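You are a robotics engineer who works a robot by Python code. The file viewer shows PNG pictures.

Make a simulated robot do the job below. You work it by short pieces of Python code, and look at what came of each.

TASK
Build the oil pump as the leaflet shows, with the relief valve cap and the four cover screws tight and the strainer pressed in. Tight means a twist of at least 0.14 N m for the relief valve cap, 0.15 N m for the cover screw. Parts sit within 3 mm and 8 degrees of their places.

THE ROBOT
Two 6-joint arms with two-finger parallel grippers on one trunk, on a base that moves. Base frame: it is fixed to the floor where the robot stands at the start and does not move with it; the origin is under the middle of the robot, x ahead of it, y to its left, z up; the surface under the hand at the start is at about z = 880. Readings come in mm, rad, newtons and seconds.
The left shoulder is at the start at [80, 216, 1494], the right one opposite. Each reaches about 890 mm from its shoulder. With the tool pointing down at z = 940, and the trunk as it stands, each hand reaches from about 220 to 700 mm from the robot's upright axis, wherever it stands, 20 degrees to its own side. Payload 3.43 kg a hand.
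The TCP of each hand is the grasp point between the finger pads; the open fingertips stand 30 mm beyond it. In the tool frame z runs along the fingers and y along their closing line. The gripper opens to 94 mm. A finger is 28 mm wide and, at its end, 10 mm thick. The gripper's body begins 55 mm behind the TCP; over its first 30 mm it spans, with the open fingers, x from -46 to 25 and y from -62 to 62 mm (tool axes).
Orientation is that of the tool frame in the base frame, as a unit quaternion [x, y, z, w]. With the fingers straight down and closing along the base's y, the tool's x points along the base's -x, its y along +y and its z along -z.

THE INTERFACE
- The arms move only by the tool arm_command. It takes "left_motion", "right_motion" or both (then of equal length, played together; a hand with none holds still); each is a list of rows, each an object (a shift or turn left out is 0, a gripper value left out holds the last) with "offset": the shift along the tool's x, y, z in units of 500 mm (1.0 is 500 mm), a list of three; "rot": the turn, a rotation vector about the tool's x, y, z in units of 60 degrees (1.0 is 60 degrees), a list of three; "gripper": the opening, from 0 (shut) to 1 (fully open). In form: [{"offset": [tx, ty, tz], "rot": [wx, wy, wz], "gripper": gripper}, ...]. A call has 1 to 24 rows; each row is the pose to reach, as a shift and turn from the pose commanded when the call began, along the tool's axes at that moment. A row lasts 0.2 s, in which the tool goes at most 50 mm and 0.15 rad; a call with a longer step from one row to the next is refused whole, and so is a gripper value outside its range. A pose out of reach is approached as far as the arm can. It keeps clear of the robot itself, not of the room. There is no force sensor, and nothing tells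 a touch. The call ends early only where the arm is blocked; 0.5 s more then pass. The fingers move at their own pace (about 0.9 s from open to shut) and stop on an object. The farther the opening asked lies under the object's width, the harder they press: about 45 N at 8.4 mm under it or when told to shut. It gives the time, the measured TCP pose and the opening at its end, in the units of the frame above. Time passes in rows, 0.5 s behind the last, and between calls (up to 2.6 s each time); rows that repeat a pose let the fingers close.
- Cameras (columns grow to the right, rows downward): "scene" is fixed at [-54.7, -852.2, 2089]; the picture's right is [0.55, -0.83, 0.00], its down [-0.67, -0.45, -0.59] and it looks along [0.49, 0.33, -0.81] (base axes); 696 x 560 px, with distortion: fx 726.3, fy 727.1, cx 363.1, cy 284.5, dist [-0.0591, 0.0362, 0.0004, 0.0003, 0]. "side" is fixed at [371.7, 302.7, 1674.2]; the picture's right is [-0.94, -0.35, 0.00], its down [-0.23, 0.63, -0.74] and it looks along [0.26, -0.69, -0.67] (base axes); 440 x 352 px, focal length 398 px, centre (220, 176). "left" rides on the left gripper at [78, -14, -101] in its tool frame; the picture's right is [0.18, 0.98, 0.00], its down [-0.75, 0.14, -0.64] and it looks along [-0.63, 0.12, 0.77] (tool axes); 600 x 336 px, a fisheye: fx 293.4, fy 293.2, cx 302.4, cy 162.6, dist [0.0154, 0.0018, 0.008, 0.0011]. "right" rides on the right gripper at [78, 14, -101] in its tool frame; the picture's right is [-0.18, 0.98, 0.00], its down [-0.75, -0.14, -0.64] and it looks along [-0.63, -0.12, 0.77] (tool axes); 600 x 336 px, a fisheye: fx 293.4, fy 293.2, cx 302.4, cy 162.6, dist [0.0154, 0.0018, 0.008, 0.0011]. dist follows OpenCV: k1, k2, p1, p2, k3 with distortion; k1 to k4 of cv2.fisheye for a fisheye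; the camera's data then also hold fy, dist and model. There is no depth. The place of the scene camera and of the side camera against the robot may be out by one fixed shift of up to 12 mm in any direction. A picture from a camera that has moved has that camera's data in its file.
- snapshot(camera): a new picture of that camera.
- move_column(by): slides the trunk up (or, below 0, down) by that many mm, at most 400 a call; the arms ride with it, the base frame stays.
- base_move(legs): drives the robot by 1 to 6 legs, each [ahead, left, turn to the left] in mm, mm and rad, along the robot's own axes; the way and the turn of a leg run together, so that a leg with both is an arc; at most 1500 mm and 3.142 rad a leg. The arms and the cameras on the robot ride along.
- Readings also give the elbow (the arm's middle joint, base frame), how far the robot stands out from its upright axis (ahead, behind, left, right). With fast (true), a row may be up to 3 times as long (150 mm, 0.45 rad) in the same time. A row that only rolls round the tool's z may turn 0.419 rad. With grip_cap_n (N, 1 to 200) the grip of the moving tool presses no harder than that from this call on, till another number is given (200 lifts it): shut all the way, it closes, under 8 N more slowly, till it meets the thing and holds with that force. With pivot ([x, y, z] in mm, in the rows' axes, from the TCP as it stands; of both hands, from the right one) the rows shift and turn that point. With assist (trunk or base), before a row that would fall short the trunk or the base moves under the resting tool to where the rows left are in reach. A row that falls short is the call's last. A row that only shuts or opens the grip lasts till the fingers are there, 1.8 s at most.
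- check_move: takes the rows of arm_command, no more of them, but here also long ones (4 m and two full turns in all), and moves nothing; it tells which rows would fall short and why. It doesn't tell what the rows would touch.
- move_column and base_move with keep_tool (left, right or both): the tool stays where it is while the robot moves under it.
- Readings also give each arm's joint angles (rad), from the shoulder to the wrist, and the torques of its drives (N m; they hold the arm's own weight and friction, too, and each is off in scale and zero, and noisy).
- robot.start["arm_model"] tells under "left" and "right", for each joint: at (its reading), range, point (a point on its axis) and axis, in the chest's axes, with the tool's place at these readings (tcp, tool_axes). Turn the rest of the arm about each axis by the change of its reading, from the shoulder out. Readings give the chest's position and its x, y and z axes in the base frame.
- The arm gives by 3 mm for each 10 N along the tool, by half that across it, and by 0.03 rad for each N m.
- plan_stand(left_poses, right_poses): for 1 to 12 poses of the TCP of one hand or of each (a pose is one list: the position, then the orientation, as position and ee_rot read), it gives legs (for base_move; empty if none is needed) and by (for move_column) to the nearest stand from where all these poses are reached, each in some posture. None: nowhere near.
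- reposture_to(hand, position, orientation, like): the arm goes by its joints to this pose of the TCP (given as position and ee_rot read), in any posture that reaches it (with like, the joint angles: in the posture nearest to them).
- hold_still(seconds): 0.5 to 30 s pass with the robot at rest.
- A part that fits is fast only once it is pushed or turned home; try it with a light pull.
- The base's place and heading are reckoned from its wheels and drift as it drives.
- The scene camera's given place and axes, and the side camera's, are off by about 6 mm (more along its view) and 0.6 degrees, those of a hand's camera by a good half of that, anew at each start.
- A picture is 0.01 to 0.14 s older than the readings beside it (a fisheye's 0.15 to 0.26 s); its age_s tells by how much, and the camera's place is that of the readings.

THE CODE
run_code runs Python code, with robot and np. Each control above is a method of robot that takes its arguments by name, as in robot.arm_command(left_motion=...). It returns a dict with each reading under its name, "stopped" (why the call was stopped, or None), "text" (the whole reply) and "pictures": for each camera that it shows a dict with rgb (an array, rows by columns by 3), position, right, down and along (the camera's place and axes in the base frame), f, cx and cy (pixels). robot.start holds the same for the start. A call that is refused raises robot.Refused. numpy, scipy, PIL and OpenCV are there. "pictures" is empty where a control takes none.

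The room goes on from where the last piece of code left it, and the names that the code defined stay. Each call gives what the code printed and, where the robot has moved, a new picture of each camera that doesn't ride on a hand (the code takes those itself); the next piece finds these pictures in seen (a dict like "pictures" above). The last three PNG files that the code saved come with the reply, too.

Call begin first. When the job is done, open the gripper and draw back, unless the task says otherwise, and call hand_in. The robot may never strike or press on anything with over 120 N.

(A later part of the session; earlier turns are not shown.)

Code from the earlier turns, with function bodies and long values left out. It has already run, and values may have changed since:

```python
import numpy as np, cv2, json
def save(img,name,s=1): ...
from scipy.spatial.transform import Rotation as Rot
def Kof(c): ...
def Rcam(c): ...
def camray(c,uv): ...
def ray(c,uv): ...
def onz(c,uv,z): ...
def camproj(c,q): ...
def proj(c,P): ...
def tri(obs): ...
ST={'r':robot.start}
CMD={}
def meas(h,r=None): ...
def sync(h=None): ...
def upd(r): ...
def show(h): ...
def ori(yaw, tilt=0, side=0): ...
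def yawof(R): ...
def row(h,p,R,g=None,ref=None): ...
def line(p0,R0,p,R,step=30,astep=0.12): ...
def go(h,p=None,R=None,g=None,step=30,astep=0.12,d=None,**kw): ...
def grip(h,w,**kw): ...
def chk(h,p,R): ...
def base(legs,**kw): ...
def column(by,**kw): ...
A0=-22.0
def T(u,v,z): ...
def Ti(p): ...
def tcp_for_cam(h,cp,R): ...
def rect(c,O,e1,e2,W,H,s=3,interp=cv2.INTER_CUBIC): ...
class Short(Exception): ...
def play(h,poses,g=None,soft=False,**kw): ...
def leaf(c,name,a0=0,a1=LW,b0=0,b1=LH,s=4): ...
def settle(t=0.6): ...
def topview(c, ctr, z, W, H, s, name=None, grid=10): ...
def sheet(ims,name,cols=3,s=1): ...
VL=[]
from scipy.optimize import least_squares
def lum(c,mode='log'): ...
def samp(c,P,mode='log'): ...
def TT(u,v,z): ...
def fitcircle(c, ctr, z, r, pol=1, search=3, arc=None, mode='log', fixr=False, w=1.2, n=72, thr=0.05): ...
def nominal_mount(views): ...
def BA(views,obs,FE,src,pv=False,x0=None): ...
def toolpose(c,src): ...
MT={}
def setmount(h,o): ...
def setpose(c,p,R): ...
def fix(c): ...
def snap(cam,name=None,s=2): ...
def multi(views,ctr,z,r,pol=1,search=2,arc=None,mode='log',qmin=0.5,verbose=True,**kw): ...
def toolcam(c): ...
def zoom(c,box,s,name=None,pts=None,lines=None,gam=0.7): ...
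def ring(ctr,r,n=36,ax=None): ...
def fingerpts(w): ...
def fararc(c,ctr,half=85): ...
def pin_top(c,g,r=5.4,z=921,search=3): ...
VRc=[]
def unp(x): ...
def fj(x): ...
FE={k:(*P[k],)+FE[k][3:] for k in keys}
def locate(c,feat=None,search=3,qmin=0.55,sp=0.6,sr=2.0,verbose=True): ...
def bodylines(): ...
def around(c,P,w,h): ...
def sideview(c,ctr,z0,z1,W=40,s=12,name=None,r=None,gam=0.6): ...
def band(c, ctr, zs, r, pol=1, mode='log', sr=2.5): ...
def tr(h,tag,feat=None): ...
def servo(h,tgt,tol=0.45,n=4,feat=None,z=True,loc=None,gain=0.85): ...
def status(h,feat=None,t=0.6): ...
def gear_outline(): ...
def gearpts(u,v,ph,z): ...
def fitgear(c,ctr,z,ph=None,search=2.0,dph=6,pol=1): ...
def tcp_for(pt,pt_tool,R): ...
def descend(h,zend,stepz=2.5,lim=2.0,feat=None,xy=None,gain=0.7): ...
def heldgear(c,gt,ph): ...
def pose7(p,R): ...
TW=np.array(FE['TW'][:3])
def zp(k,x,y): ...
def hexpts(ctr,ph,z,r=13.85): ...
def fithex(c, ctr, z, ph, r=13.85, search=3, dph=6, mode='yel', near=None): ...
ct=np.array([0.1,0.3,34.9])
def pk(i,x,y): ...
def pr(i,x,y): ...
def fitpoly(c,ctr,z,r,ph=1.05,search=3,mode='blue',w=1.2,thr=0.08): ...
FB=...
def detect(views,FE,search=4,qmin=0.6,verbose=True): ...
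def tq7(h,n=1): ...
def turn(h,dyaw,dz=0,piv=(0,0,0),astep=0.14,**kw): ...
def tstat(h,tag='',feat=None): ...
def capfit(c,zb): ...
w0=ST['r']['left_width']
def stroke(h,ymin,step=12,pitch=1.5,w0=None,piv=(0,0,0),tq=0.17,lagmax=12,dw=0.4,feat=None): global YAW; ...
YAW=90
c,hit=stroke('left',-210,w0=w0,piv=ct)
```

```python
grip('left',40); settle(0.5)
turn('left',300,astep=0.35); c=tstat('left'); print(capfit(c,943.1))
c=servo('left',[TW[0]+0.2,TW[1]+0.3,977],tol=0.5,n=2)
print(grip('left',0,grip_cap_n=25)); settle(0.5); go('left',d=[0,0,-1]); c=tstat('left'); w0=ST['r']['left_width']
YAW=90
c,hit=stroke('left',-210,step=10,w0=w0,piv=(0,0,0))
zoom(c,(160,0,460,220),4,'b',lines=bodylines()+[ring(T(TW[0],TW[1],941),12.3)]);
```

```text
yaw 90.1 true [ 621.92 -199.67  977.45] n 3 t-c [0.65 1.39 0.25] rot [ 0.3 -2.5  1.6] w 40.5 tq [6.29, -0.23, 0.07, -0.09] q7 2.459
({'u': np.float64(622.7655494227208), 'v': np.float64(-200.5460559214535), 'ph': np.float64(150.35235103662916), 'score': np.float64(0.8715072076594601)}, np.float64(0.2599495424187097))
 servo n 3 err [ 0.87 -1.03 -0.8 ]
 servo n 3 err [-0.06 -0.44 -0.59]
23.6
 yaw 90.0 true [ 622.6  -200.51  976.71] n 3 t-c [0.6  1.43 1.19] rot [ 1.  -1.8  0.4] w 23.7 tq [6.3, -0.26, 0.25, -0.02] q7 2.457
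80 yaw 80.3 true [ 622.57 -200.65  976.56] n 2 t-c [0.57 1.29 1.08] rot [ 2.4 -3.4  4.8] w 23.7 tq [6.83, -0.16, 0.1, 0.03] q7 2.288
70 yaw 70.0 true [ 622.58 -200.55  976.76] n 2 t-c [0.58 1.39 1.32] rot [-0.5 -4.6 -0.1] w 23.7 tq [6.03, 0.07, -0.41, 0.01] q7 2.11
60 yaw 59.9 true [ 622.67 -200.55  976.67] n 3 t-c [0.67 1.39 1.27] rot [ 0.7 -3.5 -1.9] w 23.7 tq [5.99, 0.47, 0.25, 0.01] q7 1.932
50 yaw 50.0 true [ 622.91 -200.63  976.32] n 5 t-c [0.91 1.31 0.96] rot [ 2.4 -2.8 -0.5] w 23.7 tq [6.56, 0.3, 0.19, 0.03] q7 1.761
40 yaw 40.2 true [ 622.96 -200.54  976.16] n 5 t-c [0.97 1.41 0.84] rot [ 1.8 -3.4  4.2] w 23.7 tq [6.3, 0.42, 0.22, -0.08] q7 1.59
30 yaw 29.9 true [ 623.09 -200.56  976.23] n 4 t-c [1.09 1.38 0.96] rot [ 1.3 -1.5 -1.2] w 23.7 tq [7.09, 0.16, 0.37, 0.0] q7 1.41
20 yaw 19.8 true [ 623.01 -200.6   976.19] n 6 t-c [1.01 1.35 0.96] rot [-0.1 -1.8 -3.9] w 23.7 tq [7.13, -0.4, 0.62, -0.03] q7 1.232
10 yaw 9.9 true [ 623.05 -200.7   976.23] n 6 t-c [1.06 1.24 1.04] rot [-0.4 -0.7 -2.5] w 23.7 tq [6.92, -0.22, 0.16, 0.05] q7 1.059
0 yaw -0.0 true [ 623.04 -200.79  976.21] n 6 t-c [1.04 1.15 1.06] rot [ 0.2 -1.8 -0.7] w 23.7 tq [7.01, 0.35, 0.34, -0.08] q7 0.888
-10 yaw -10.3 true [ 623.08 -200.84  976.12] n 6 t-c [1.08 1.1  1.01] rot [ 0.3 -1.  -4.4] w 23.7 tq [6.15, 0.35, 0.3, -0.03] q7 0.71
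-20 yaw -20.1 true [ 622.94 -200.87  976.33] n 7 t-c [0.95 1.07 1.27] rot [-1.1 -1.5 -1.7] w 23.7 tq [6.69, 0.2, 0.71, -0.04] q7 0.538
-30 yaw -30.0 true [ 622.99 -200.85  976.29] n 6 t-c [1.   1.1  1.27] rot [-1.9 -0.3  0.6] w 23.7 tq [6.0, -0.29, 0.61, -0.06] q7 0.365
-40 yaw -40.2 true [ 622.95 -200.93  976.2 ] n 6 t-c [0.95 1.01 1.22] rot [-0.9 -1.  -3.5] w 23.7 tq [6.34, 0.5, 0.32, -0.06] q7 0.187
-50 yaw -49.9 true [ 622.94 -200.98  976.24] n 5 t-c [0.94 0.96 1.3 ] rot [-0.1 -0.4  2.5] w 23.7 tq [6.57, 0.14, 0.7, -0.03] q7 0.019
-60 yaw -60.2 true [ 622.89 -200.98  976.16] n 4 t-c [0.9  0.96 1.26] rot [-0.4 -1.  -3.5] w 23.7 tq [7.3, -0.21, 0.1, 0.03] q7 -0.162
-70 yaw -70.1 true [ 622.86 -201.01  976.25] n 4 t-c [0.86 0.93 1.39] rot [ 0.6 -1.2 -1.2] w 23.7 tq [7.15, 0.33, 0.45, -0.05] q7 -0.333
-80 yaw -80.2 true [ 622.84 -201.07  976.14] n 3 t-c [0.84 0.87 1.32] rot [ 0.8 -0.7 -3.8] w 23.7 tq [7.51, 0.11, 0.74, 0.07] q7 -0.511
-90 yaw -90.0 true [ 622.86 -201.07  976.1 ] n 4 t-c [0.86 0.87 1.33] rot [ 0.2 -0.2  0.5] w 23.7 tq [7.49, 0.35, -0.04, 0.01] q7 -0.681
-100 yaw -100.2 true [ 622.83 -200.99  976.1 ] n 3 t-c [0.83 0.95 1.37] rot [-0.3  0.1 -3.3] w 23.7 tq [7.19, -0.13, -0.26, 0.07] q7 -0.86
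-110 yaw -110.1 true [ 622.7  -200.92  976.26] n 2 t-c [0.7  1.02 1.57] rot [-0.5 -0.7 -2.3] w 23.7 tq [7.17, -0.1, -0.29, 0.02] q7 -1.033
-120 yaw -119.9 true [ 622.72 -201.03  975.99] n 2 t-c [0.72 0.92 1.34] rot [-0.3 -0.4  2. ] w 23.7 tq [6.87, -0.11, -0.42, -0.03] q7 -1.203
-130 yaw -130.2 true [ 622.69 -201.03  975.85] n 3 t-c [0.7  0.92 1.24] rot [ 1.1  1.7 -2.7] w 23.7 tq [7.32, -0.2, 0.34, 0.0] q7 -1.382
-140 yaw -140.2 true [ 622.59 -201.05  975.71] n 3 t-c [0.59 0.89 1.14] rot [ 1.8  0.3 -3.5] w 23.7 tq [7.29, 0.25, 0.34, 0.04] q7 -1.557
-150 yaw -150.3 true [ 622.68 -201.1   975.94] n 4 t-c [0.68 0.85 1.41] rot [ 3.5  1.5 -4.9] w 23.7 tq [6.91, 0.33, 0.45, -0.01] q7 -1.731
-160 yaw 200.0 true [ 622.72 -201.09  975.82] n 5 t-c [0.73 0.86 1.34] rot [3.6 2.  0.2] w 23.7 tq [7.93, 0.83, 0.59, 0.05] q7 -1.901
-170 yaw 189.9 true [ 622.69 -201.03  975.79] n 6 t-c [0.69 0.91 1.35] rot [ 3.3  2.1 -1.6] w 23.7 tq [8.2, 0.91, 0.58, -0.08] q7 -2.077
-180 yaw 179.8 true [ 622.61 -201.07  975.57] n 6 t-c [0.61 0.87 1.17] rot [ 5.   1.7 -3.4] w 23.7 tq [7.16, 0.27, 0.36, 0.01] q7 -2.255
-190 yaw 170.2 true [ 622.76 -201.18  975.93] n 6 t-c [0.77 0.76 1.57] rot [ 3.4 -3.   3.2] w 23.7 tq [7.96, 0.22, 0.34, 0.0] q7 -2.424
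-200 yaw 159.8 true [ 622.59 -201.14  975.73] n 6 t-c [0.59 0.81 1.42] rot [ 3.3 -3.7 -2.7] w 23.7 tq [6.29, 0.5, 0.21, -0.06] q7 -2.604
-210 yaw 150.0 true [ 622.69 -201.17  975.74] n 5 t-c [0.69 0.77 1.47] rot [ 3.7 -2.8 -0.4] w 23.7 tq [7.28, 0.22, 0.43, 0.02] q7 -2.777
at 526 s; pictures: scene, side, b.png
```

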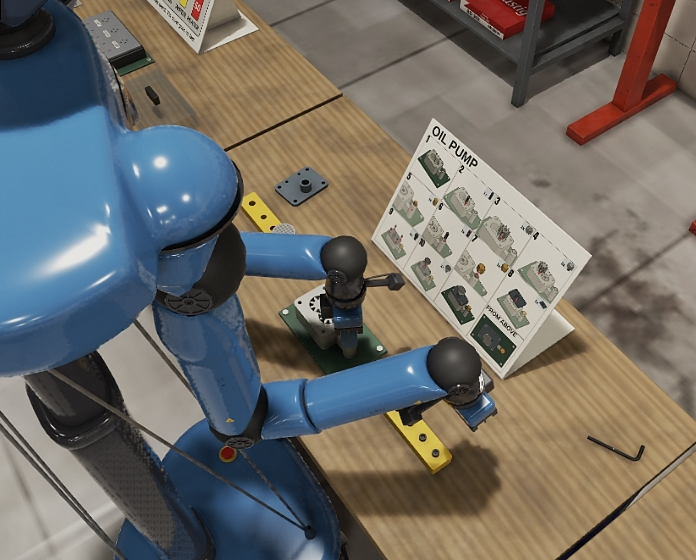

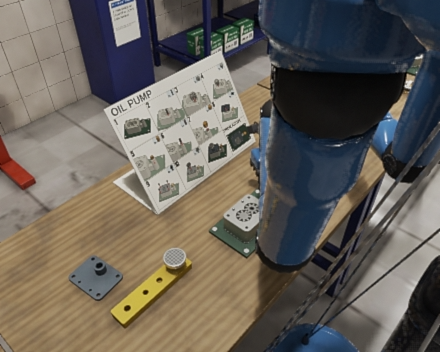

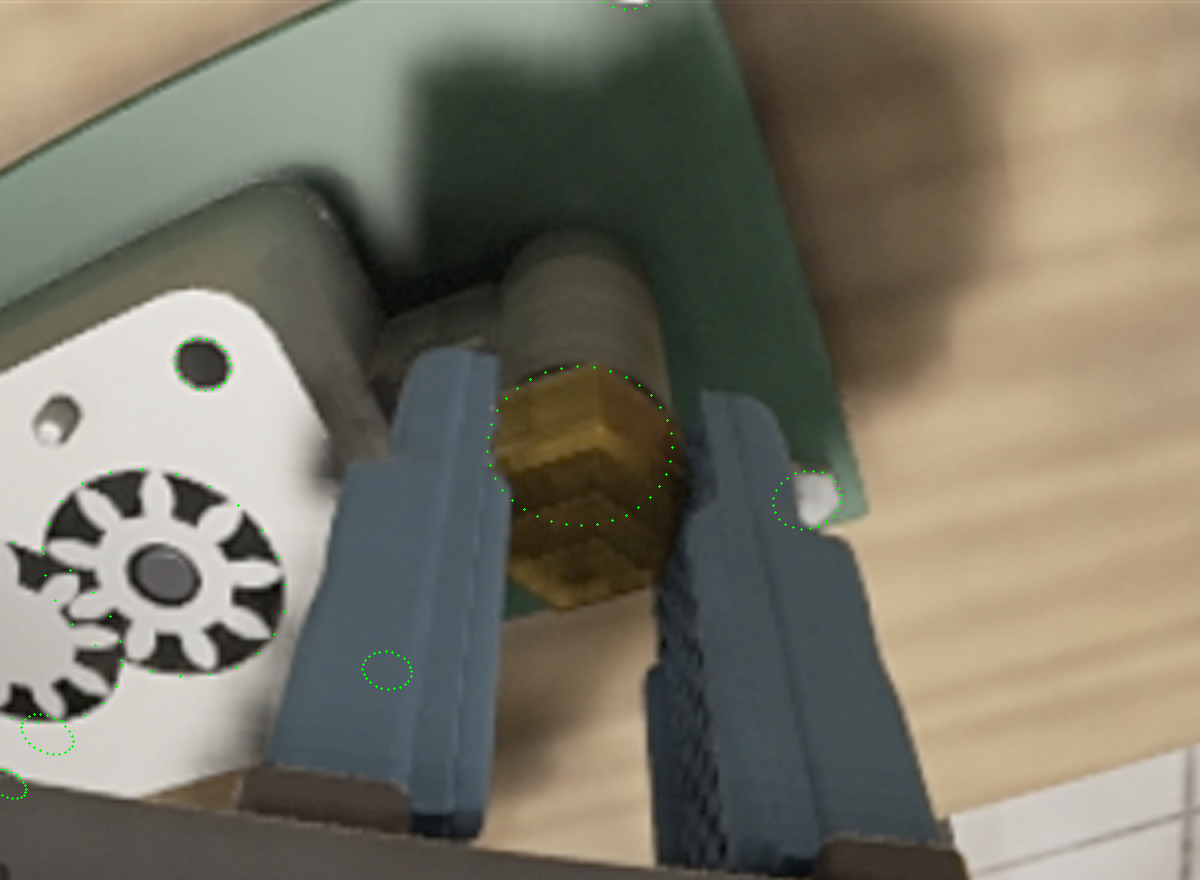

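```python
grip('left',40); settle(0.5)
turn('left',300,astep=0.35); c=tstat('left'); print(capfit(c,942))
c=servo('left',[TW[0],TW[1]+0.3,976.3],tol=0.5,n=2)
print(grip('left',0,grip_cap_n=25)); settle(0.5); go('left',d=[0,0,-0.5]); c=tstat('left'); w0=ST['r']['left_width']
YAW=90
c,hit=stroke('left',-210,step=7.5,pitch=1.35,w0=w0,piv=(0,0,0))
zoom(c,(160,0,460,220),4,'b',lines=bodylines()+[ring(T(TW[0],TW[1],941),12.3)]);
```

```text
yaw 90.1 true [ 622.73 -200.5   976.43] n 3 t-c [0.73 1.44 2.15] rot [ 4.8 -4.2  1.2] w 40.6 tq [6.39, -0.22, 0.1, -0.06] q7 2.459
({'u': np.float64(622.7286727509243), 'v': np.float64(-200.62511163190078), 'ph': np.float64(150.57288444068055), 'score': np.float64(0.8757385147901985)}, np.float64(0.5032284546363286))
 servo n 3 err [ 0.11 -0.48 -0.06]
23.1
 yaw 90.0 true [ 622.54 -200.18  976.28] n 3 t-c [0.54 1.76 2.51] rot [ 5.2 -3.5 -0.1] w 23.4 tq [6.36, -0.18, 0.13, 0.04] q7 2.457
82 yaw 82.6 true [ 622.75 -200.22  976.3 ] n 2 t-c [0.75 1.72 2.56] rot [ 4.2 -2.6  2.3] w 23.4 tq [5.99, 0.45, 0.4, 0.0] q7 2.33
75 yaw 75.2 true [ 622.65 -200.26  976.33] n 3 t-c [0.66 1.68 2.62] rot [ 4.2 -5.3  3.2] w 23.4 tq [6.33, 0.48, 0.34, 0.06] q7 2.201
67 yaw 67.6 true [ 622.81 -200.3   976.44] n 2 t-c [0.81 1.64 2.76] rot [ 3.6 -5.8  1.6] w 23.4 tq [6.3, 0.86, 0.38, -0.06] q7 2.07
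60 yaw 60.2 true [ 622.87 -200.33  976.44] n 3 t-c [0.88 1.61 2.78] rot [ 3.7 -5.7  2.8] w 23.4 tq [7.1, 0.4, 0.38, -0.02] q7 1.937
52 yaw 52.7 true [ 623.16 -200.25  975.97] n 5 t-c [1.16 1.69 2.34] rot [ 3.6 -4.9  3.6] w 23.4 tq [6.23, 0.36, 0.35, 0.04] q7 1.808
45 yaw 44.9 true [ 623.18 -200.19  975.88] n 3 t-c [1.18 1.75 2.28] rot [ 2.1 -5.7 -1.5] w 23.4 tq [6.99, 0.4, 0.3, -0.01] q7 1.672
37 yaw 37.5 true [ 623.3  -200.25  975.93] n 5 t-c [1.31 1.69 2.35] rot [ 0.8 -5.4  0.7] w 23.4 tq [5.66, 0.65, 0.13, -0.02] q7 1.543
30 yaw 30.1 true [ 623.35 -200.33  975.92] n 5 t-c [1.35 1.61 2.37] rot [ 0.6 -5.6  1.9] w 23.4 tq [5.13, 0.38, 0.41, -0.03] q7 1.414
22 yaw 22.6 true [ 623.35 -200.48  975.94] n 6 t-c [1.36 1.46 2.42] rot [ 0.2 -5.4  2.2] w 23.4 tq [7.06, 0.37, 0.37, -0.01] q7 1.283
15 yaw 15.1 true [ 623.32 -200.58  975.9 ] n 7 t-c [1.32 1.36 2.41] rot [-0.4 -5.4  1.3] w 23.4 tq [6.36, 0.4, 0.47, -0.01] q7 1.152
7 yaw 7.6 true [ 623.39 -200.67  975.79] n 6 t-c [1.39 1.28 2.32] rot [-0.5 -5.5  2.6] w 23.4 tq [6.66, 0.44, 0.38, 0.0] q7 1.023
0 yaw -0.1 true [ 623.45 -200.72  975.76] n 6 t-c [1.45 1.23 2.33] rot [-1.7 -3.6 -1.1] w 23.4 tq [6.79, -0.11, 0.15, 0.01] q7 0.887
-7 yaw -7.5 true [ 623.43 -200.86  975.88] n 6 t-c [1.43 1.08 2.47] rot [-2.4 -3.4 -0.7] w 23.4 tq [6.33, -0.23, 0.18, -0.04] q7 0.756
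-15 yaw -15.1 true [ 623.4  -200.9   975.88] n 8 t-c [1.4  1.04 2.5 ] rot [-3.6 -3.3 -1.1] w 23.4 tq [6.14, -0.23, 0.15, 0.03] q7 0.625
-22 yaw -22.6 true [ 623.39 -200.95  975.86] n 7 t-c [1.39 1.   2.51] rot [-4.3 -2.6 -1.2] w 23.4 tq [6.84, -0.22, 0.18, 0.05] q7 0.494
-30 yaw -30.1 true [ 623.4  -201.    975.87] n 6 t-c [1.4  0.95 2.54] rot [-4.7 -1.5 -1.9] w 23.4 tq [7.95, -0.43, 0.62, 0.07] q7 0.361
-37 yaw -37.6 true [ 623.25 -201.13  975.9 ] n 6 t-c [1.25 0.82 2.61] rot [-4.5 -3.  -1. ] w 23.4 tq [7.46, 0.26, 0.42, -0.01] q7 0.234
-45 yaw -45.0 true [ 623.27 -201.15  975.89] n 5 t-c [1.27 0.8  2.63] rot [-5.  -1.4  0.2] w 23.4 tq [6.58, -0.1, 0.19, -0.08] q7 0.103
-52 yaw -52.4 true [ 623.12 -201.31  975.84] n 5 t-c [1.12 0.63 2.6 ] rot [-1.7 -3.1  1.6] w 23.4 tq [6.11, -0.32, 0.16, 0.02] q7 -0.026
-60 yaw -59.7 true [ 623.14 -201.31  975.78] n 4 t-c [1.14 0.63 2.57] rot [-2.6 -1.5  4.6] w 23.4 tq [7.33, -0.29, 0.09, -0.08] q7 -0.154
-67 yaw -67.1 true [ 623.05 -201.36  975.85] n 4 t-c [1.05 0.58 2.67] rot [-2.4 -1.6  6.1] w 23.4 tq [7.21, -0.42, 0.68, -0.18] q7 -0.284
RISE
at 555 s; pictures: scene, side, b.png
```

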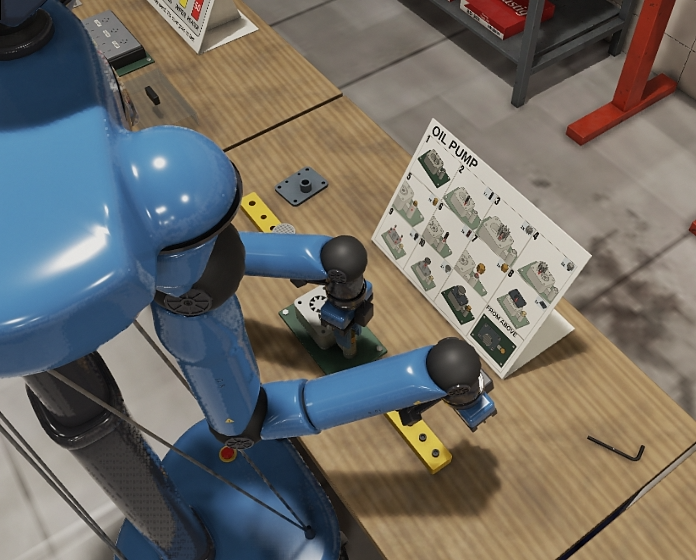

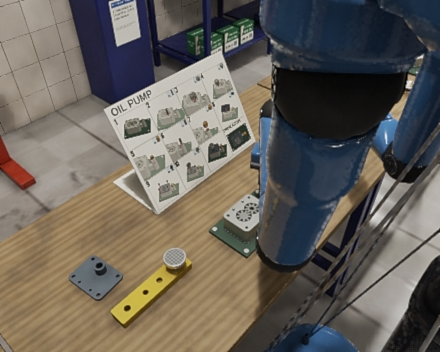

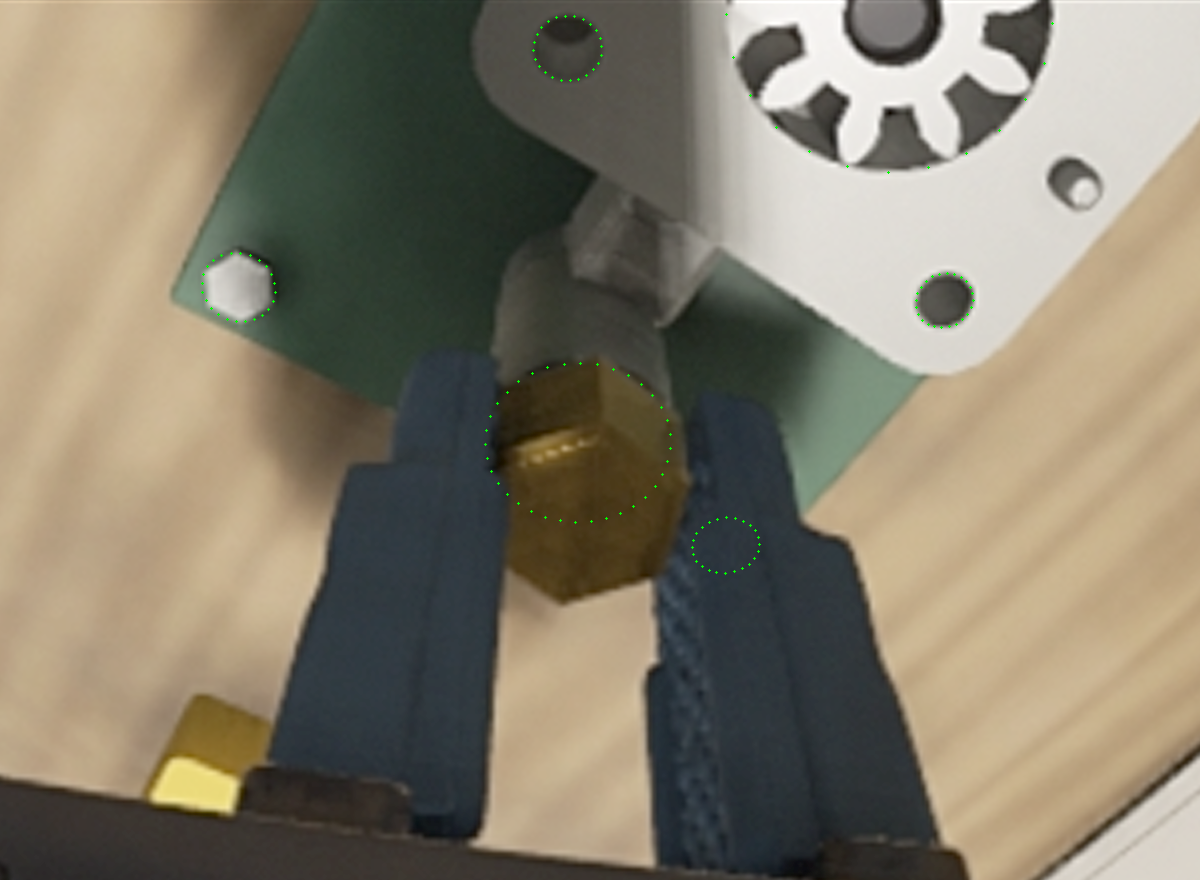

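```python
def tqa(h,n=8):
    v=[]
    for i in range(n): settle(0.5); v.append(ST['r'][h+'_joint torques'][6])
    return np.array(v)
v=tqa('left'); print(v,v.mean(),capfit(c,941.3)[1])
for i in range(12):
    if v.mean()<-0.27: break
    turn('left',-3); YAW-=3; c=tstat('left','%d'%YAW); v=tqa('left',6); print('   mean tq %.3f'%v.mean(),v,'cap-hand %.1f'%capfit(c,941.3)[1])
    if ST['r']['left_width']>25: break
```

```text
[-0.22 -0.14 -0.17 -0.2  -0.16 -0.18 -0.25 -0.18] -0.1875 0.9367629772382742
-70 yaw -70.2 true [ 623.01 -201.41  975.84] n 3 t-c [1.01 0.53 2.66] rot [-1.  -1.8  5.5] w 23.4 tq [6.46, -0.36, 0.65, -0.22] q7 -0.337
   mean tq -0.198 [-0.2  -0.14 -0.18 -0.22 -0.2  -0.25] cap-hand 0.9
-73 yaw -73.2 true [ 622.91 -201.43  975.86] n 3 t-c [0.91 0.52 2.68] rot [-0.7 -3.1  5.7] w 23.4 tq [6.57, -0.12, 0.2, -0.19] q7 -0.389
   mean tq -0.190 [-0.16 -0.19 -0.2  -0.27 -0.18 -0.14] cap-hand 1.5
-76 yaw -75.9 true [ 622.94 -201.52  975.8 ] n 3 t-c [0.94 0.42 2.61] rot [ 0.2 -2.3 10.9] w 23.4 tq [6.82, -0.09, 0.08, -0.3] q7 -0.436
   mean tq -0.325 [-0.33 -0.32 -0.35 -0.37 -0.22 -0.36] cap-hand 0.9
at 572 s; pictures: scene, side
```

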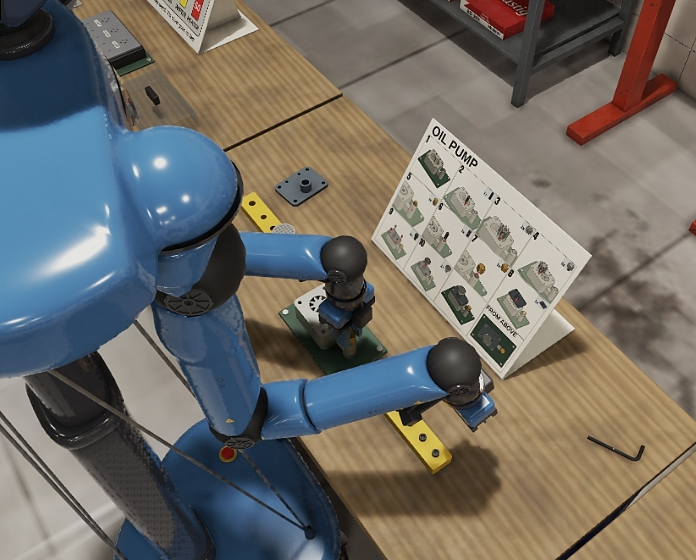

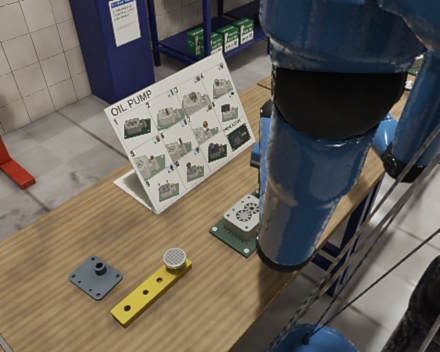

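```python
go('left',d=[0,0,1.5]); grip('left',44); settle(0.6); v=tqa('left',5); print('free',v.mean())
go('left',d=[0,0,28],step=10); c=status('left'); print(capfit(c,941.3))
a=zoom(c,around(c,T(*TW),90,90),6)
go('left',T(700,0,1010),ori(A0-30),g=80,step=35)
CV=[]
for (u,v_,z,dy,t) in [(780,225,960,0,0),(785,225,955,-60,0),(790,230,955,60,0),(790,225,950,100,0),(770,215,975,0,20)]:
    R=ori(A0+dy,t); tx=chk('left',T(u,v_,z),R)
    if 'short' in tx: print(dy,tx); continue
    if len(CV)==0: go('left',T(u,v_,1000),R,step=35)
    go('left',T(u,v_,z),R,astep=0.14); settle(); CV.append(snap('left'))
sheet([topview(k,(785,230),887,130,130,4) for k in CV]+[a],'a',3)
```

```text
free 0.026000000000000002
 true [ 623.08 -200.43 1005.72] n 4 true-cmd [1.08 1.51 3.04] rot [-0.39 -3.31  0.31] w 43.5 tq [-2.03, 11.31, 1.92, 6.52, -0.23, 0.09, -0.01]
({'u': np.float64(623.3237811752747), 'v': np.float64(-200.47124700454708), 'ph': np.float64(-19.200014957369934), 'score': np.float64(0.7296480482971418)}, np.float64(-2.7179516982491947))
at 595 s; pictures: scene, side, a.png
```

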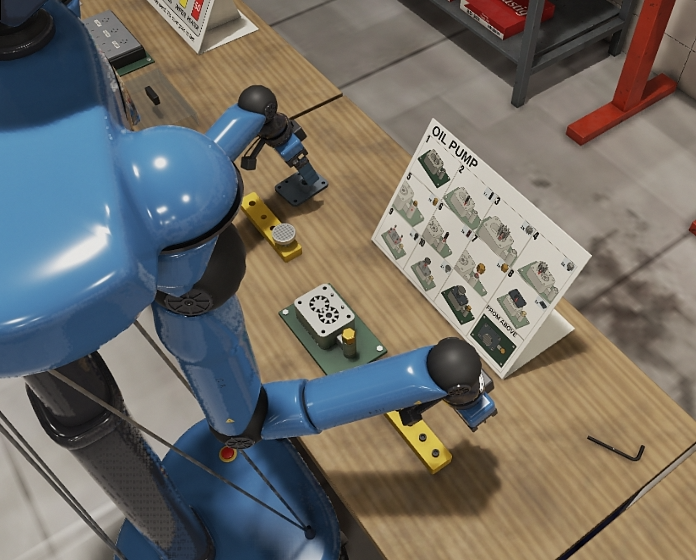

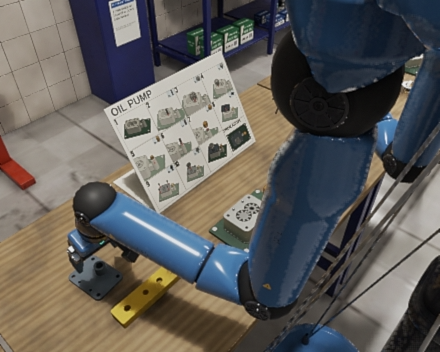

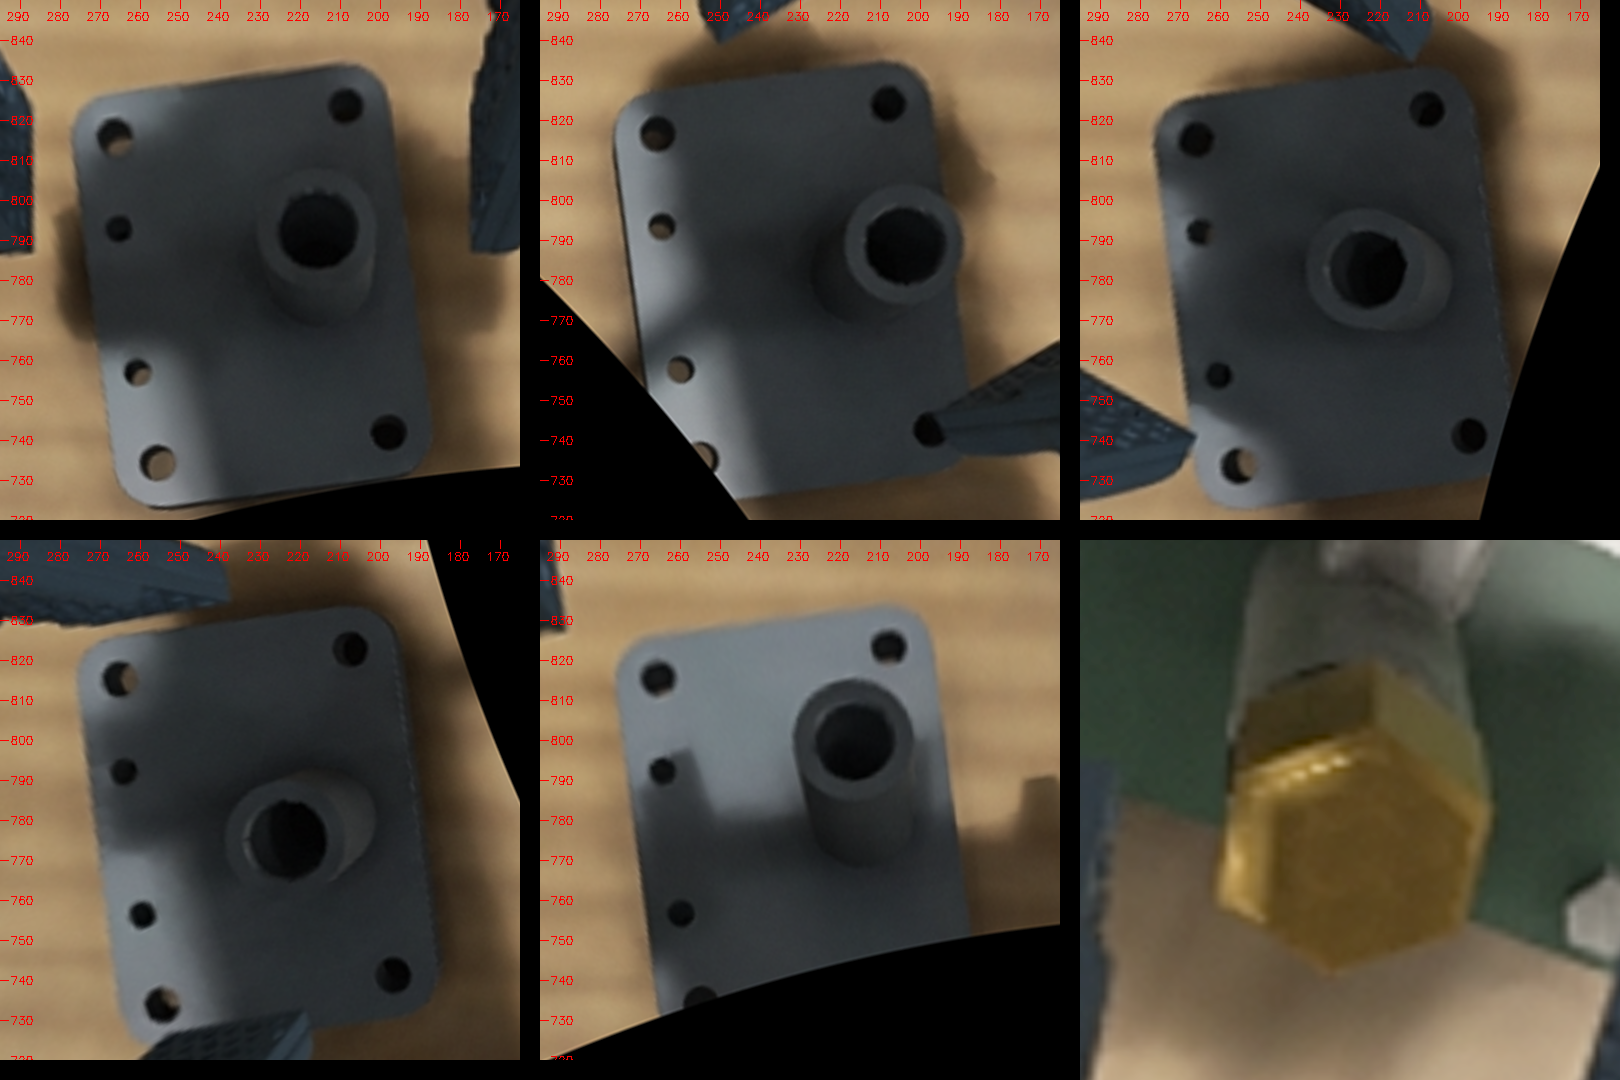

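```python
FC={'FL':(816,266,887,4.4,None),'NL':(823.5,208.3,887,4.4,None),'NR':(742,197.7,887,4.4,None),'FR':(734.3,255.5,887,4.4,None),'DL':(793,265,887,3.3,None),'DR':(757,260.3,887,3.3,None),'BO':(782,214.5,907,8.3,None)}
ob=detect(CV,FC,search=3,qmin=0.5)
def BApts(views,obs,F,level=None):
    keys=[k for k in F if sum(o[1]==k for o in obs)>=2]; obs=[o for o in obs if o[1] in keys]; tp=[toolpose(c,'avg') for c in views]
    def unp(x):
        P={k:x[3*j:3*j+3].copy() for j,k in enumerate(keys)}
        return P,x[3*len(keys):].reshape(-1,6)
    def f(x):
        P,dv=unp(x);out=[];cams=[]
        for i,(p,R) in enumerate(tp):
            m,Rm=MT[views[i]['hand']]; R=Rot.from_rotvec(dv[i,3:]/1000)*R; cams.append((p+dv[i,:3]+R.apply(m),(R*Rm).as_matrix()))
        for i,k,uv,ff in obs:
            cp,Rc=cams[i]; out+=list((camproj(views[i],((T(*P[k])-cp)@Rc)[None])[0]-uv)/0.12)
        if level:
            zs=np.array([P[k][2] for k in level if k in P]); out+=list((zs-zs.mean())/0.03)
        return np.r_[out,(dv/[.4,.4,.4,1.5,1.5,1.5]).ravel()]
    s=least_squares(f,np.r_[np.array([F[k][:3] for k in keys],float).ravel(),np.zeros(6*len(views))],loss='soft_l1',f_scale=2)
    P,dv=unp(s.x); print('rms',np.sqrt(np.mean(s.fun[:2*len(obs)]**2))*.12)
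    for i,c in enumerate(views): setpose(c,tp[i][0]+dv[i,:3],Rot.from_rotvec(dv[i,3:]/1000)*tp[i][1])
    return P
PC=BApts(CV,ob,FC,level=['FL','NL','NR','FR','DL','DR']); print(PC)
def rigid2(A,B):
    A=np.array(A);B=np.array(B);a=A-A.mean(0);b=B-B.mean(0)
    th=np.arctan2((a[:,0]*b[:,1]-a[:,1]*b[:,0]).sum(),(a*b).sum()); Rk=np.array([[np.cos(th),-np.sin(th)],[np.sin(th),np.cos(th)]])
    return th,Rk,B.mean(0)-Rk@A.mean(0),np.sqrt((b**2).sum()/(a**2).sum())
K4=['FL','NL','NR','FR']
th,Rk,tt,sc_=rigid2([PC[k][:2] for k in K4],[FE[k][:2] for k in K4]); print(np.degrees(th),sc_)
CM={k:np.r_[Rk@PC[k][:2]+tt,PC[k][2]-PC['FL'][2]] for k in PC}; print(CM)
print(multi(CV,PC['BO'],PC['BO'][2],13,pol=0,search=0.5,qmin=0.3))
sheet([sideview(k,CM[d_][:2],932,950,W=16,s=20,r=2.5) for d_ in('DL','DR') for k in(VL[0],VL[2],VL[6],VRc[10],VRc[12])],'a',5)
```

```text
0  FL(815.9 266.5 r4.5 q0.6) NL(823.6 208.7 r4.4 q1.0) NR(742.0 197.9 r4.5 q1.0) FR(734.3 255.6 r4.6 q1.0) DL(792.9 265.4 r3.3 q1.0) DR(756.8 260.7 r3.4 q1.0) BO(782.2 214.9 r8.8 q0.8)
1  FL(816.6 265.7 r4.4 q1.0) NL(824.2 208.0 r4.4 q1.0) NR(742.7 197.4 r4.4 q0.7) DL(793.4 264.6 r3.4 q1.0) DR(757.7 259.9 r3.4 q1.0) BO(782.2 213.3 r8.8 q0.7)
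2  FL(815.2 266.1 r4.4 q1.0) NL(822.8 208.4 r4.4 q1.0) NR(741.1 197.8 r4.4 q1.0) FR(733.6 255.4 r4.5 q0.8) DL(792.0 265.6 r3.0 q0.7) DR(756.2 260.4 r3.2 q1.0) BO(780.4 215.5 r8.5 q1.0)
3  FL(815.3 265.1 r4.4 q0.9) NL(822.8 207.6 r4.4 q1.0) NR(741.2 196.8 r4.5 q1.0) FR(733.7 254.5 r4.4 q1.0) DL(792.2 264.2 r3.4 q1.0) DR(756.3 259.5 r3.3 q1.0) BO(780.1 214.4 r8.6 q1.0)
4  FL(815.6 265.6 r4.3 q0.8) NL(823.3 207.9 r4.4 q0.8) DL(792.3 264.5 r3.4 q1.0) DR(756.7 259.8 r3.3 q1.0) BO(782.2 214.5 r8.5 q0.9)
rms 0.09881612224407757
{'FL': array([815.51, 265.66, 887.43]), 'NL': array([823.06, 208.11, 887.45]), 'NR': array([741.72, 197.45, 887.45]), 'FR': array([734.15, 254.9 , 887.44]), 'DL': array([792.4 , 264.66, 887.45]), 'DR': array([756.67, 259.92, 887.44]), 'BO': array([780.72, 214.32, 909.16])}
83.55477154238905 1.0023160893529492
{'FL': array([591.52, -76.23,   0.  ]), 'NL': array([649.56, -75.19,   0.02]), 'NR': array([ 651.02, -157.21,    0.02]), 'FR': array([ 593.08, -158.28,    0.01]), 'DL': array([589.93, -99.31,   0.02]), 'DR': array([ 590.62, -135.35,    0.01]), 'BO': array([ 638.63, -116.56,   21.72])}
   0 781.00 214.72 r13.05 q0.67
   1 780.96 214.51 r12.98 q0.93
   2 780.92 214.83 r12.99 q0.81
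   3 780.71 214.93 r13.02 q0.65
   4 781.25 214.63 r13.06 q0.89
 -> [780.83 214.68 909.59] r 12.98 maxres 0.2
(array([780.83, 214.68, 909.59]), np.float64(12.980974363351992))
at 595 s; pictures: a.png
```

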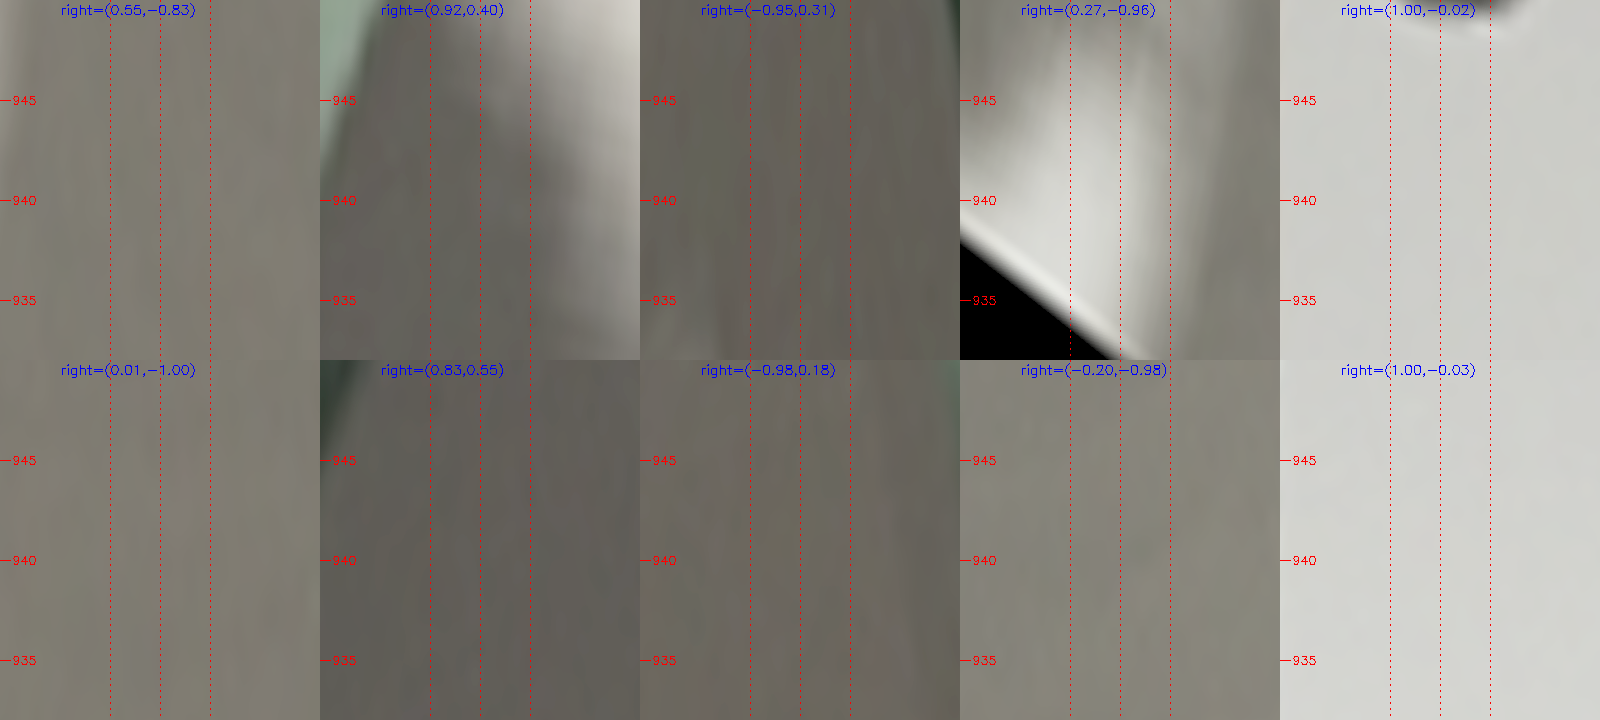

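```python
PC={'FR':PC['FL'],'FL':PC['FR'],'NR':PC['NL'],'NL':PC['NR'],'DR':PC['DL'],'DL':PC['DR'],'BO':np.array([780.8,214.6,909.4])}
th,Rk,tt,sc_=rigid2([PC[k][:2] for k in K4],[FE[k][:2] for k in K4]); print(np.degrees(th),sc_)
CM={k:np.r_[Rk@PC[k][:2]+tt,PC[k][2]-PC['FL'][2]] for k in PC}; print(CM)
sheet([sideview(k,CM[d_][:2],932,950,W=16,s=20,r=2.5) for d_ in('DL','DR') for k in(VL[0],VL[2],VL[6],VRc[10],VRc[12])],'a',5)
sideview(CV[4],PC['BO'][:2]-[47,0],872,897,W=60,s=16,name='b');
```

```text
-96.44254708194183 1.0023160893529492
{'FR': array([ 651.07, -157.23,   -0.01]), 'FL': array([649.51, -75.18,   0.  ]), 'NR': array([ 593.03, -158.27,    0.01]), 'NL': array([591.57, -76.25,   0.01]), 'DR': array([ 652.66, -134.14,    0.01]), 'DL': array([651.97, -98.11,   0.  ]), 'BO': array([ 604.22, -117.  ,   21.96])}
at 595 s; pictures: a.png, b.png
```

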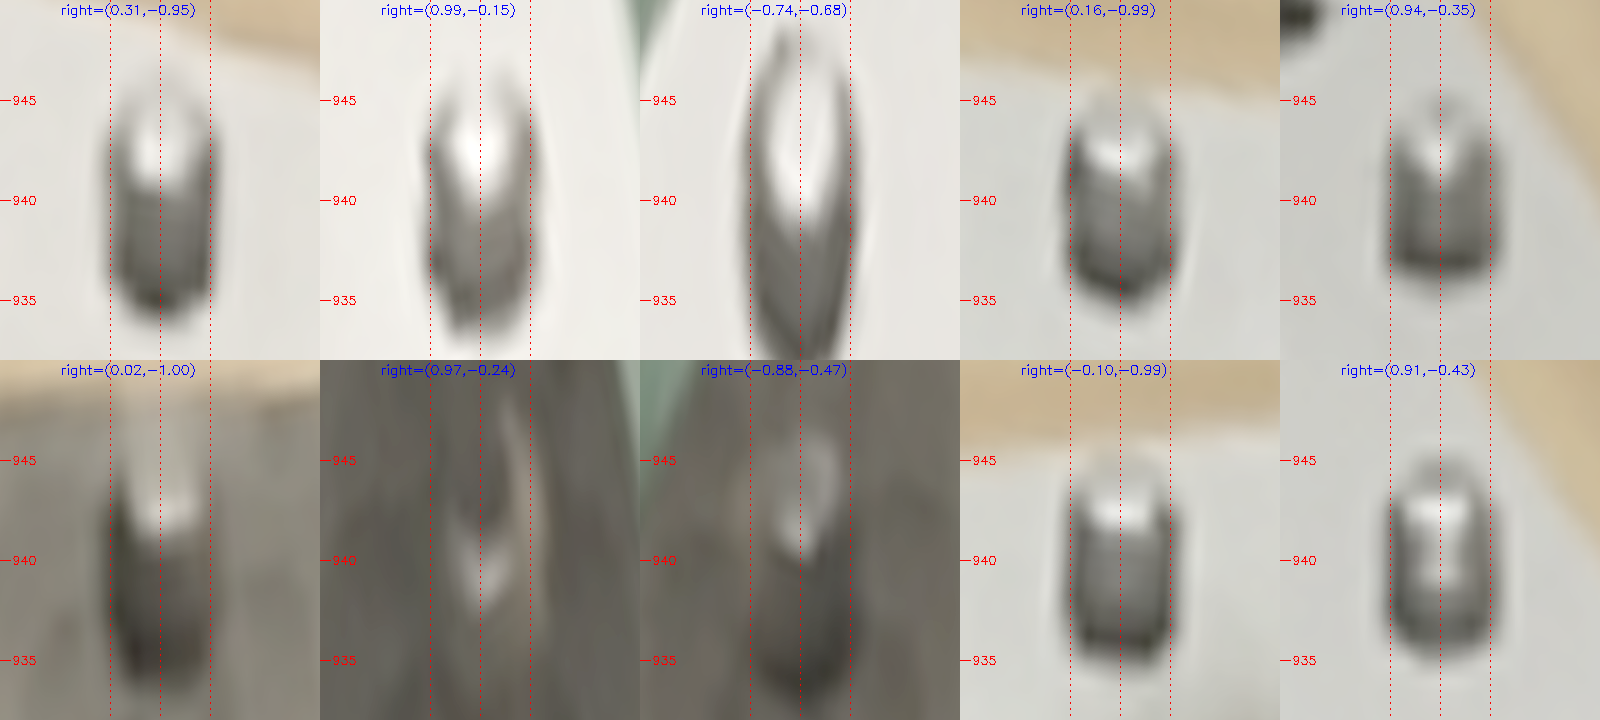

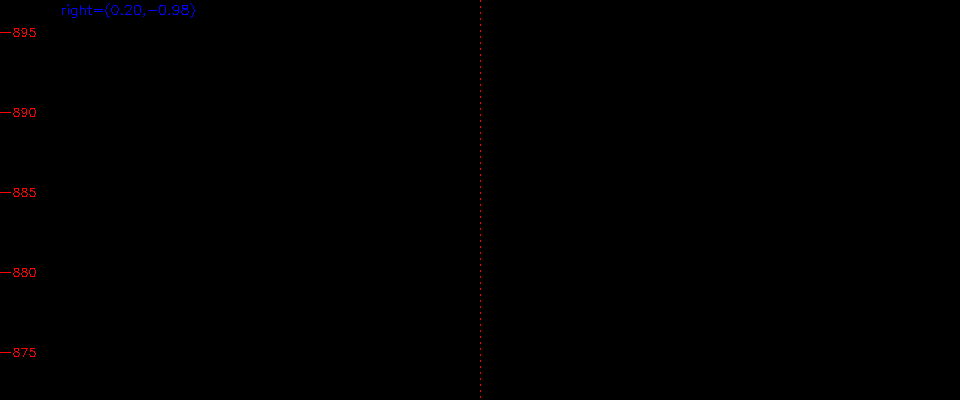

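```python
FCV={k:(*PC[k],{'D':3.35,'B':8.55}.get(k[0],4.42),None) for k in PC}
Rp=ori(A0+97.5)
go('left',T(PC['BO'][0],PC['BO'][1],965),Rp,g=46,step=20)
go('left',T(PC['BO'][0],PC['BO'][1],945)); 
c=servo('left',[PC['BO'][0],PC['BO'][1],943],feat=FCV,tol=0.6,n=2)
go('left',d=[0,0,-22],step=6)
c=servo('left',[PC['BO'][0],PC['BO'][1],921],feat=FCV,tol=0.6,n=3); print(yawof(c['pose'][1])-A0)
print(grip('left',0,grip_cap_n=45)); settle(); c=locate(snap('left'),FCV)
# cover pose in the tool frame: maps cover coords (as it lay, base frame) to tool coords
p,R=c['pose']; COV=(R.inv(),-R.inv().apply(p))
def heldpose(c,X0,feat,search=2.5):
    # X0=(Rt,t): tool = Rt*P+t ; refit from the picture
    m,Rm=MT[c['hand']]; k=dict(c); R=X0[0].inv(); p=-R.apply(X0[1]); x=np.zeros(6); p0,R0=p,R; setpose(k,p,R)
    for srch in(search,0.8):
        ob=detect([k],feat,srch,0.5,False)
        def f(x):
            p=p0+x[:3];R=Rot.from_rotvec(x[3:]/1000)*R0;cp=p+R.apply(m);Rc=(R*Rm).as_matrix()
            return np.r_[np.ravel([(camproj(k,((T(*feat[kk][:3])-cp)@Rc)[None])[0]-uv)/(0.1/ff['q']**2) for _,kk,uv,ff in ob]),x/[1,1,.5,10,10,15]]
        s=least_squares(f,x,loss='soft_l1',f_scale=1.5); x=s.x; setpose(k,p0+x[:3],Rot.from_rotvec(x[3:]/1000)*R0)
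    print('held',[o[1] for o in ob],x,'res %.2f'%np.abs(s.fun[:-6]*.1).max()); p,R=k['pose']; return (R.inv(),-R.inv().apply(p))
go('left',d=[0,0,10],step=4); go('left',d=[0,0,70],step=15); settle(1); c=snap('left'); show('left')
COV=heldpose(c,COV,FCV); print(COV[0].apply([0,0,1])*1000, COV[0].apply(T(*PC['BO']))+COV[1])
p,R=c['pose']; zoom(c,(150,0,460,220),4,'b',lines=[p+R.apply(COV[0].apply(ring(T(*v[:3]),v[3]))+COV[1]) for v in FCV.values()]);
```

```text
servo n 5 err [ 1.54 -1.85 -4.6 ]
 servo n 5 err [-0.47 -0.91 -1.32]
 servo n 5 err [-0.07  0.54 -1.93]
 servo n 5 err [-0.68 -0.23  0.2 ]
 servo n 5 err [-0.14  0.01  0.75]
97.36744332325219
25.3
locate left ['NR', 'NL', 'DL', 'BO'] corr [-0.13  0.38 -0.61 -1.5  -0.08 -2.62] res 0.41 tcp [780.63 214.71 920.51]
left t 609.7 p [ 804.   -91.9 1001.3] z-axis [ 0. -0. -1.] yaw 75.5 w 25.3 q [0.243, 0.211, 0.0, 1.665, 0.002, -1.873, 1.457] err [-0.46  3.08  3.68]
held ['NR', 'NL', 'DL', 'BO'] [-0.04  0.53 -0.12 -5.99 -1.52  6.04] res 0.04
[   8.15   -6.79 -999.94] [ 0.54 -0.25 11.  ]
at 610 s; pictures: scene, side, b.png
```

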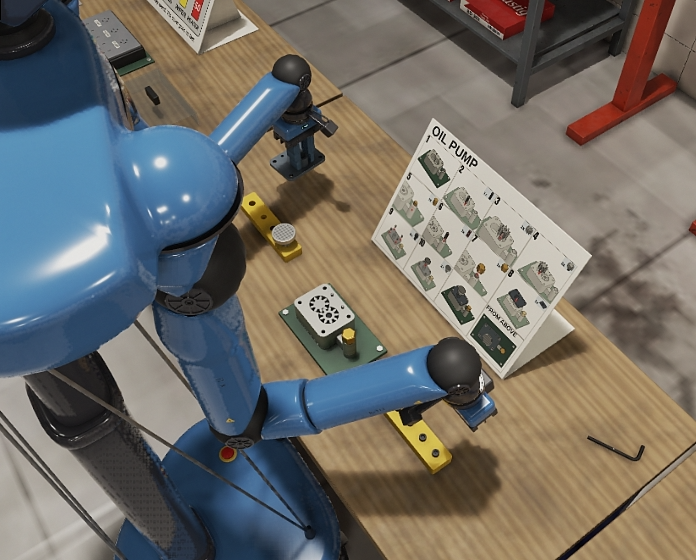

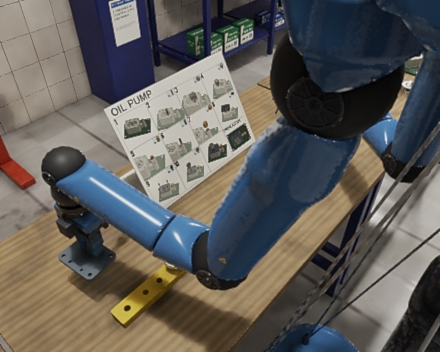

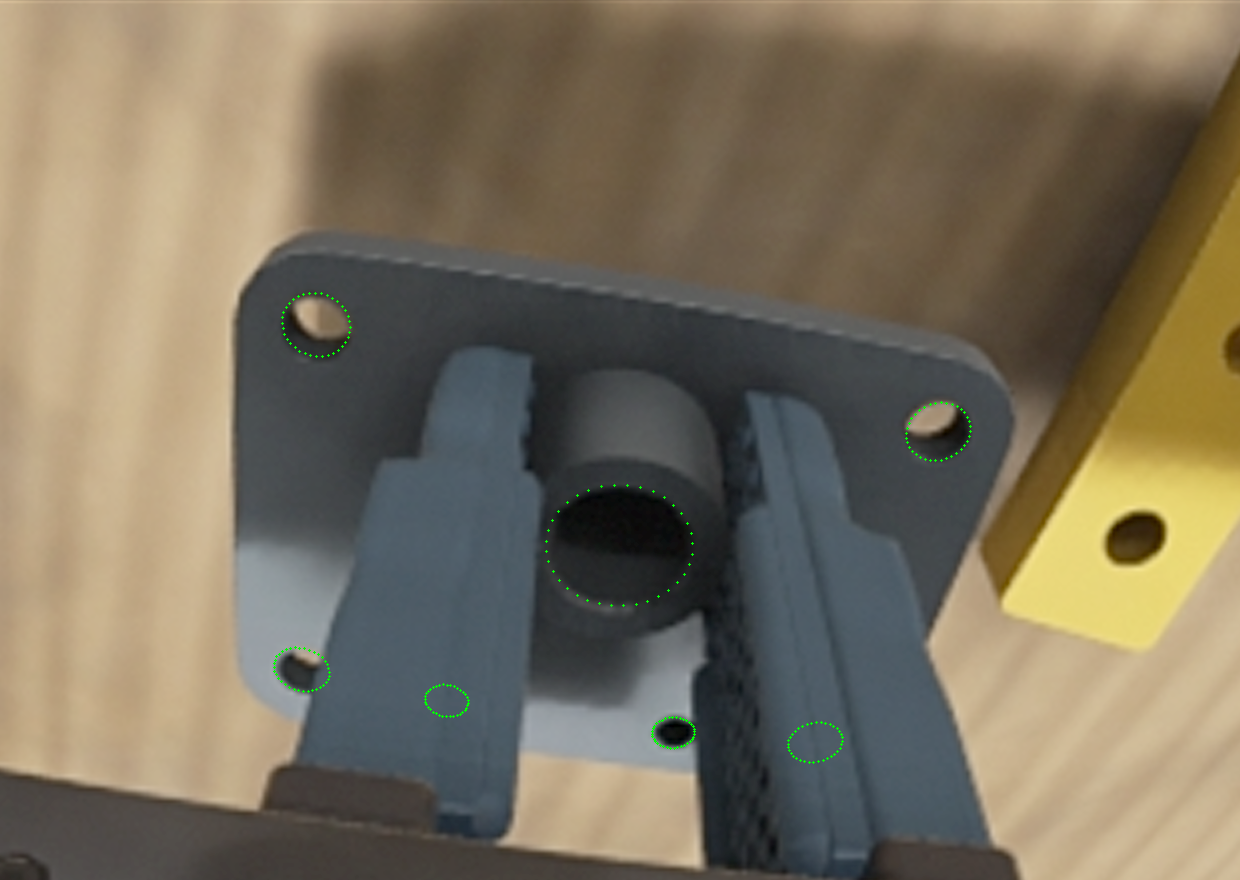

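```python
GR=Rot.from_euler('z',th)
def cover_tool(zb,COV):
    R=COV[0].inv(); p=-R.apply(COV[1]); q=Ti(p); q=np.r_[Rk@q[:2]+tt,q[2]+zb-879.6]
    return q,GR*R
def servo6(h,tp,Rt,feat=None,n=4,tol=0.4,rtol=3.0,gain=0.85):
    for i in range(n):
        settle(0.6); c=locate(snap(h),feat,verbose=False); e=np.array(tp)-Ti(c['pose'][0]); er=(Rt*c['pose'][1].inv()).as_rotvec()
        print(' servo6 n',c['n'],'err',e,'rot',Ti(er)*1000)
        if c['n']<2 or (np.hypot(*e[:2])<tol and abs(e[2])<1 and np.abs(er).max()*1000<rtol) or i==n-1: return c
        go(h,d=T(*e)*gain,R=Rot.from_rotvec(er*gain*(np.abs(er)>0.002))*CMD[h][1])
tp,Rt=cover_tool(962,COV); print(tp,yawof(Rt)-A0)
go('left',T(690,60,1005),ori(A0+45),step=30)
go('left',T(*tp),Rt,step=25)
tp,Rt=cover_tool(949,COV); go('left',T(*tp),Rt,step=6)
FBO={k:FE[k] for k in FB}
c=servo6('left',tp,Rt,FBO,n=3)
COV=heldpose(c,COV,FCV)
p,R=c['pose']; zoom(c,(130,0,480,220),4,'b',lines=[p+R.apply(COV[0].apply(ring(T(*v[:3]),v[3]))+COV[1]) for v in FCV.values()]+bodylines());
```

```text
[ 604.85 -116.66 1002.79] 1.170030687002832
locate: too few ['bNL']
 servo6 n 1 err [ 0.44 -0.37 -2.38] rot [-1.81  1.99 -0.66]
held ['NR', 'NL', 'DL'] [-0.06 -0.88 -0.65 17.85  0.59 -3.67] res 0.10
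at 616 s; pictures: scene, side, b.png
```

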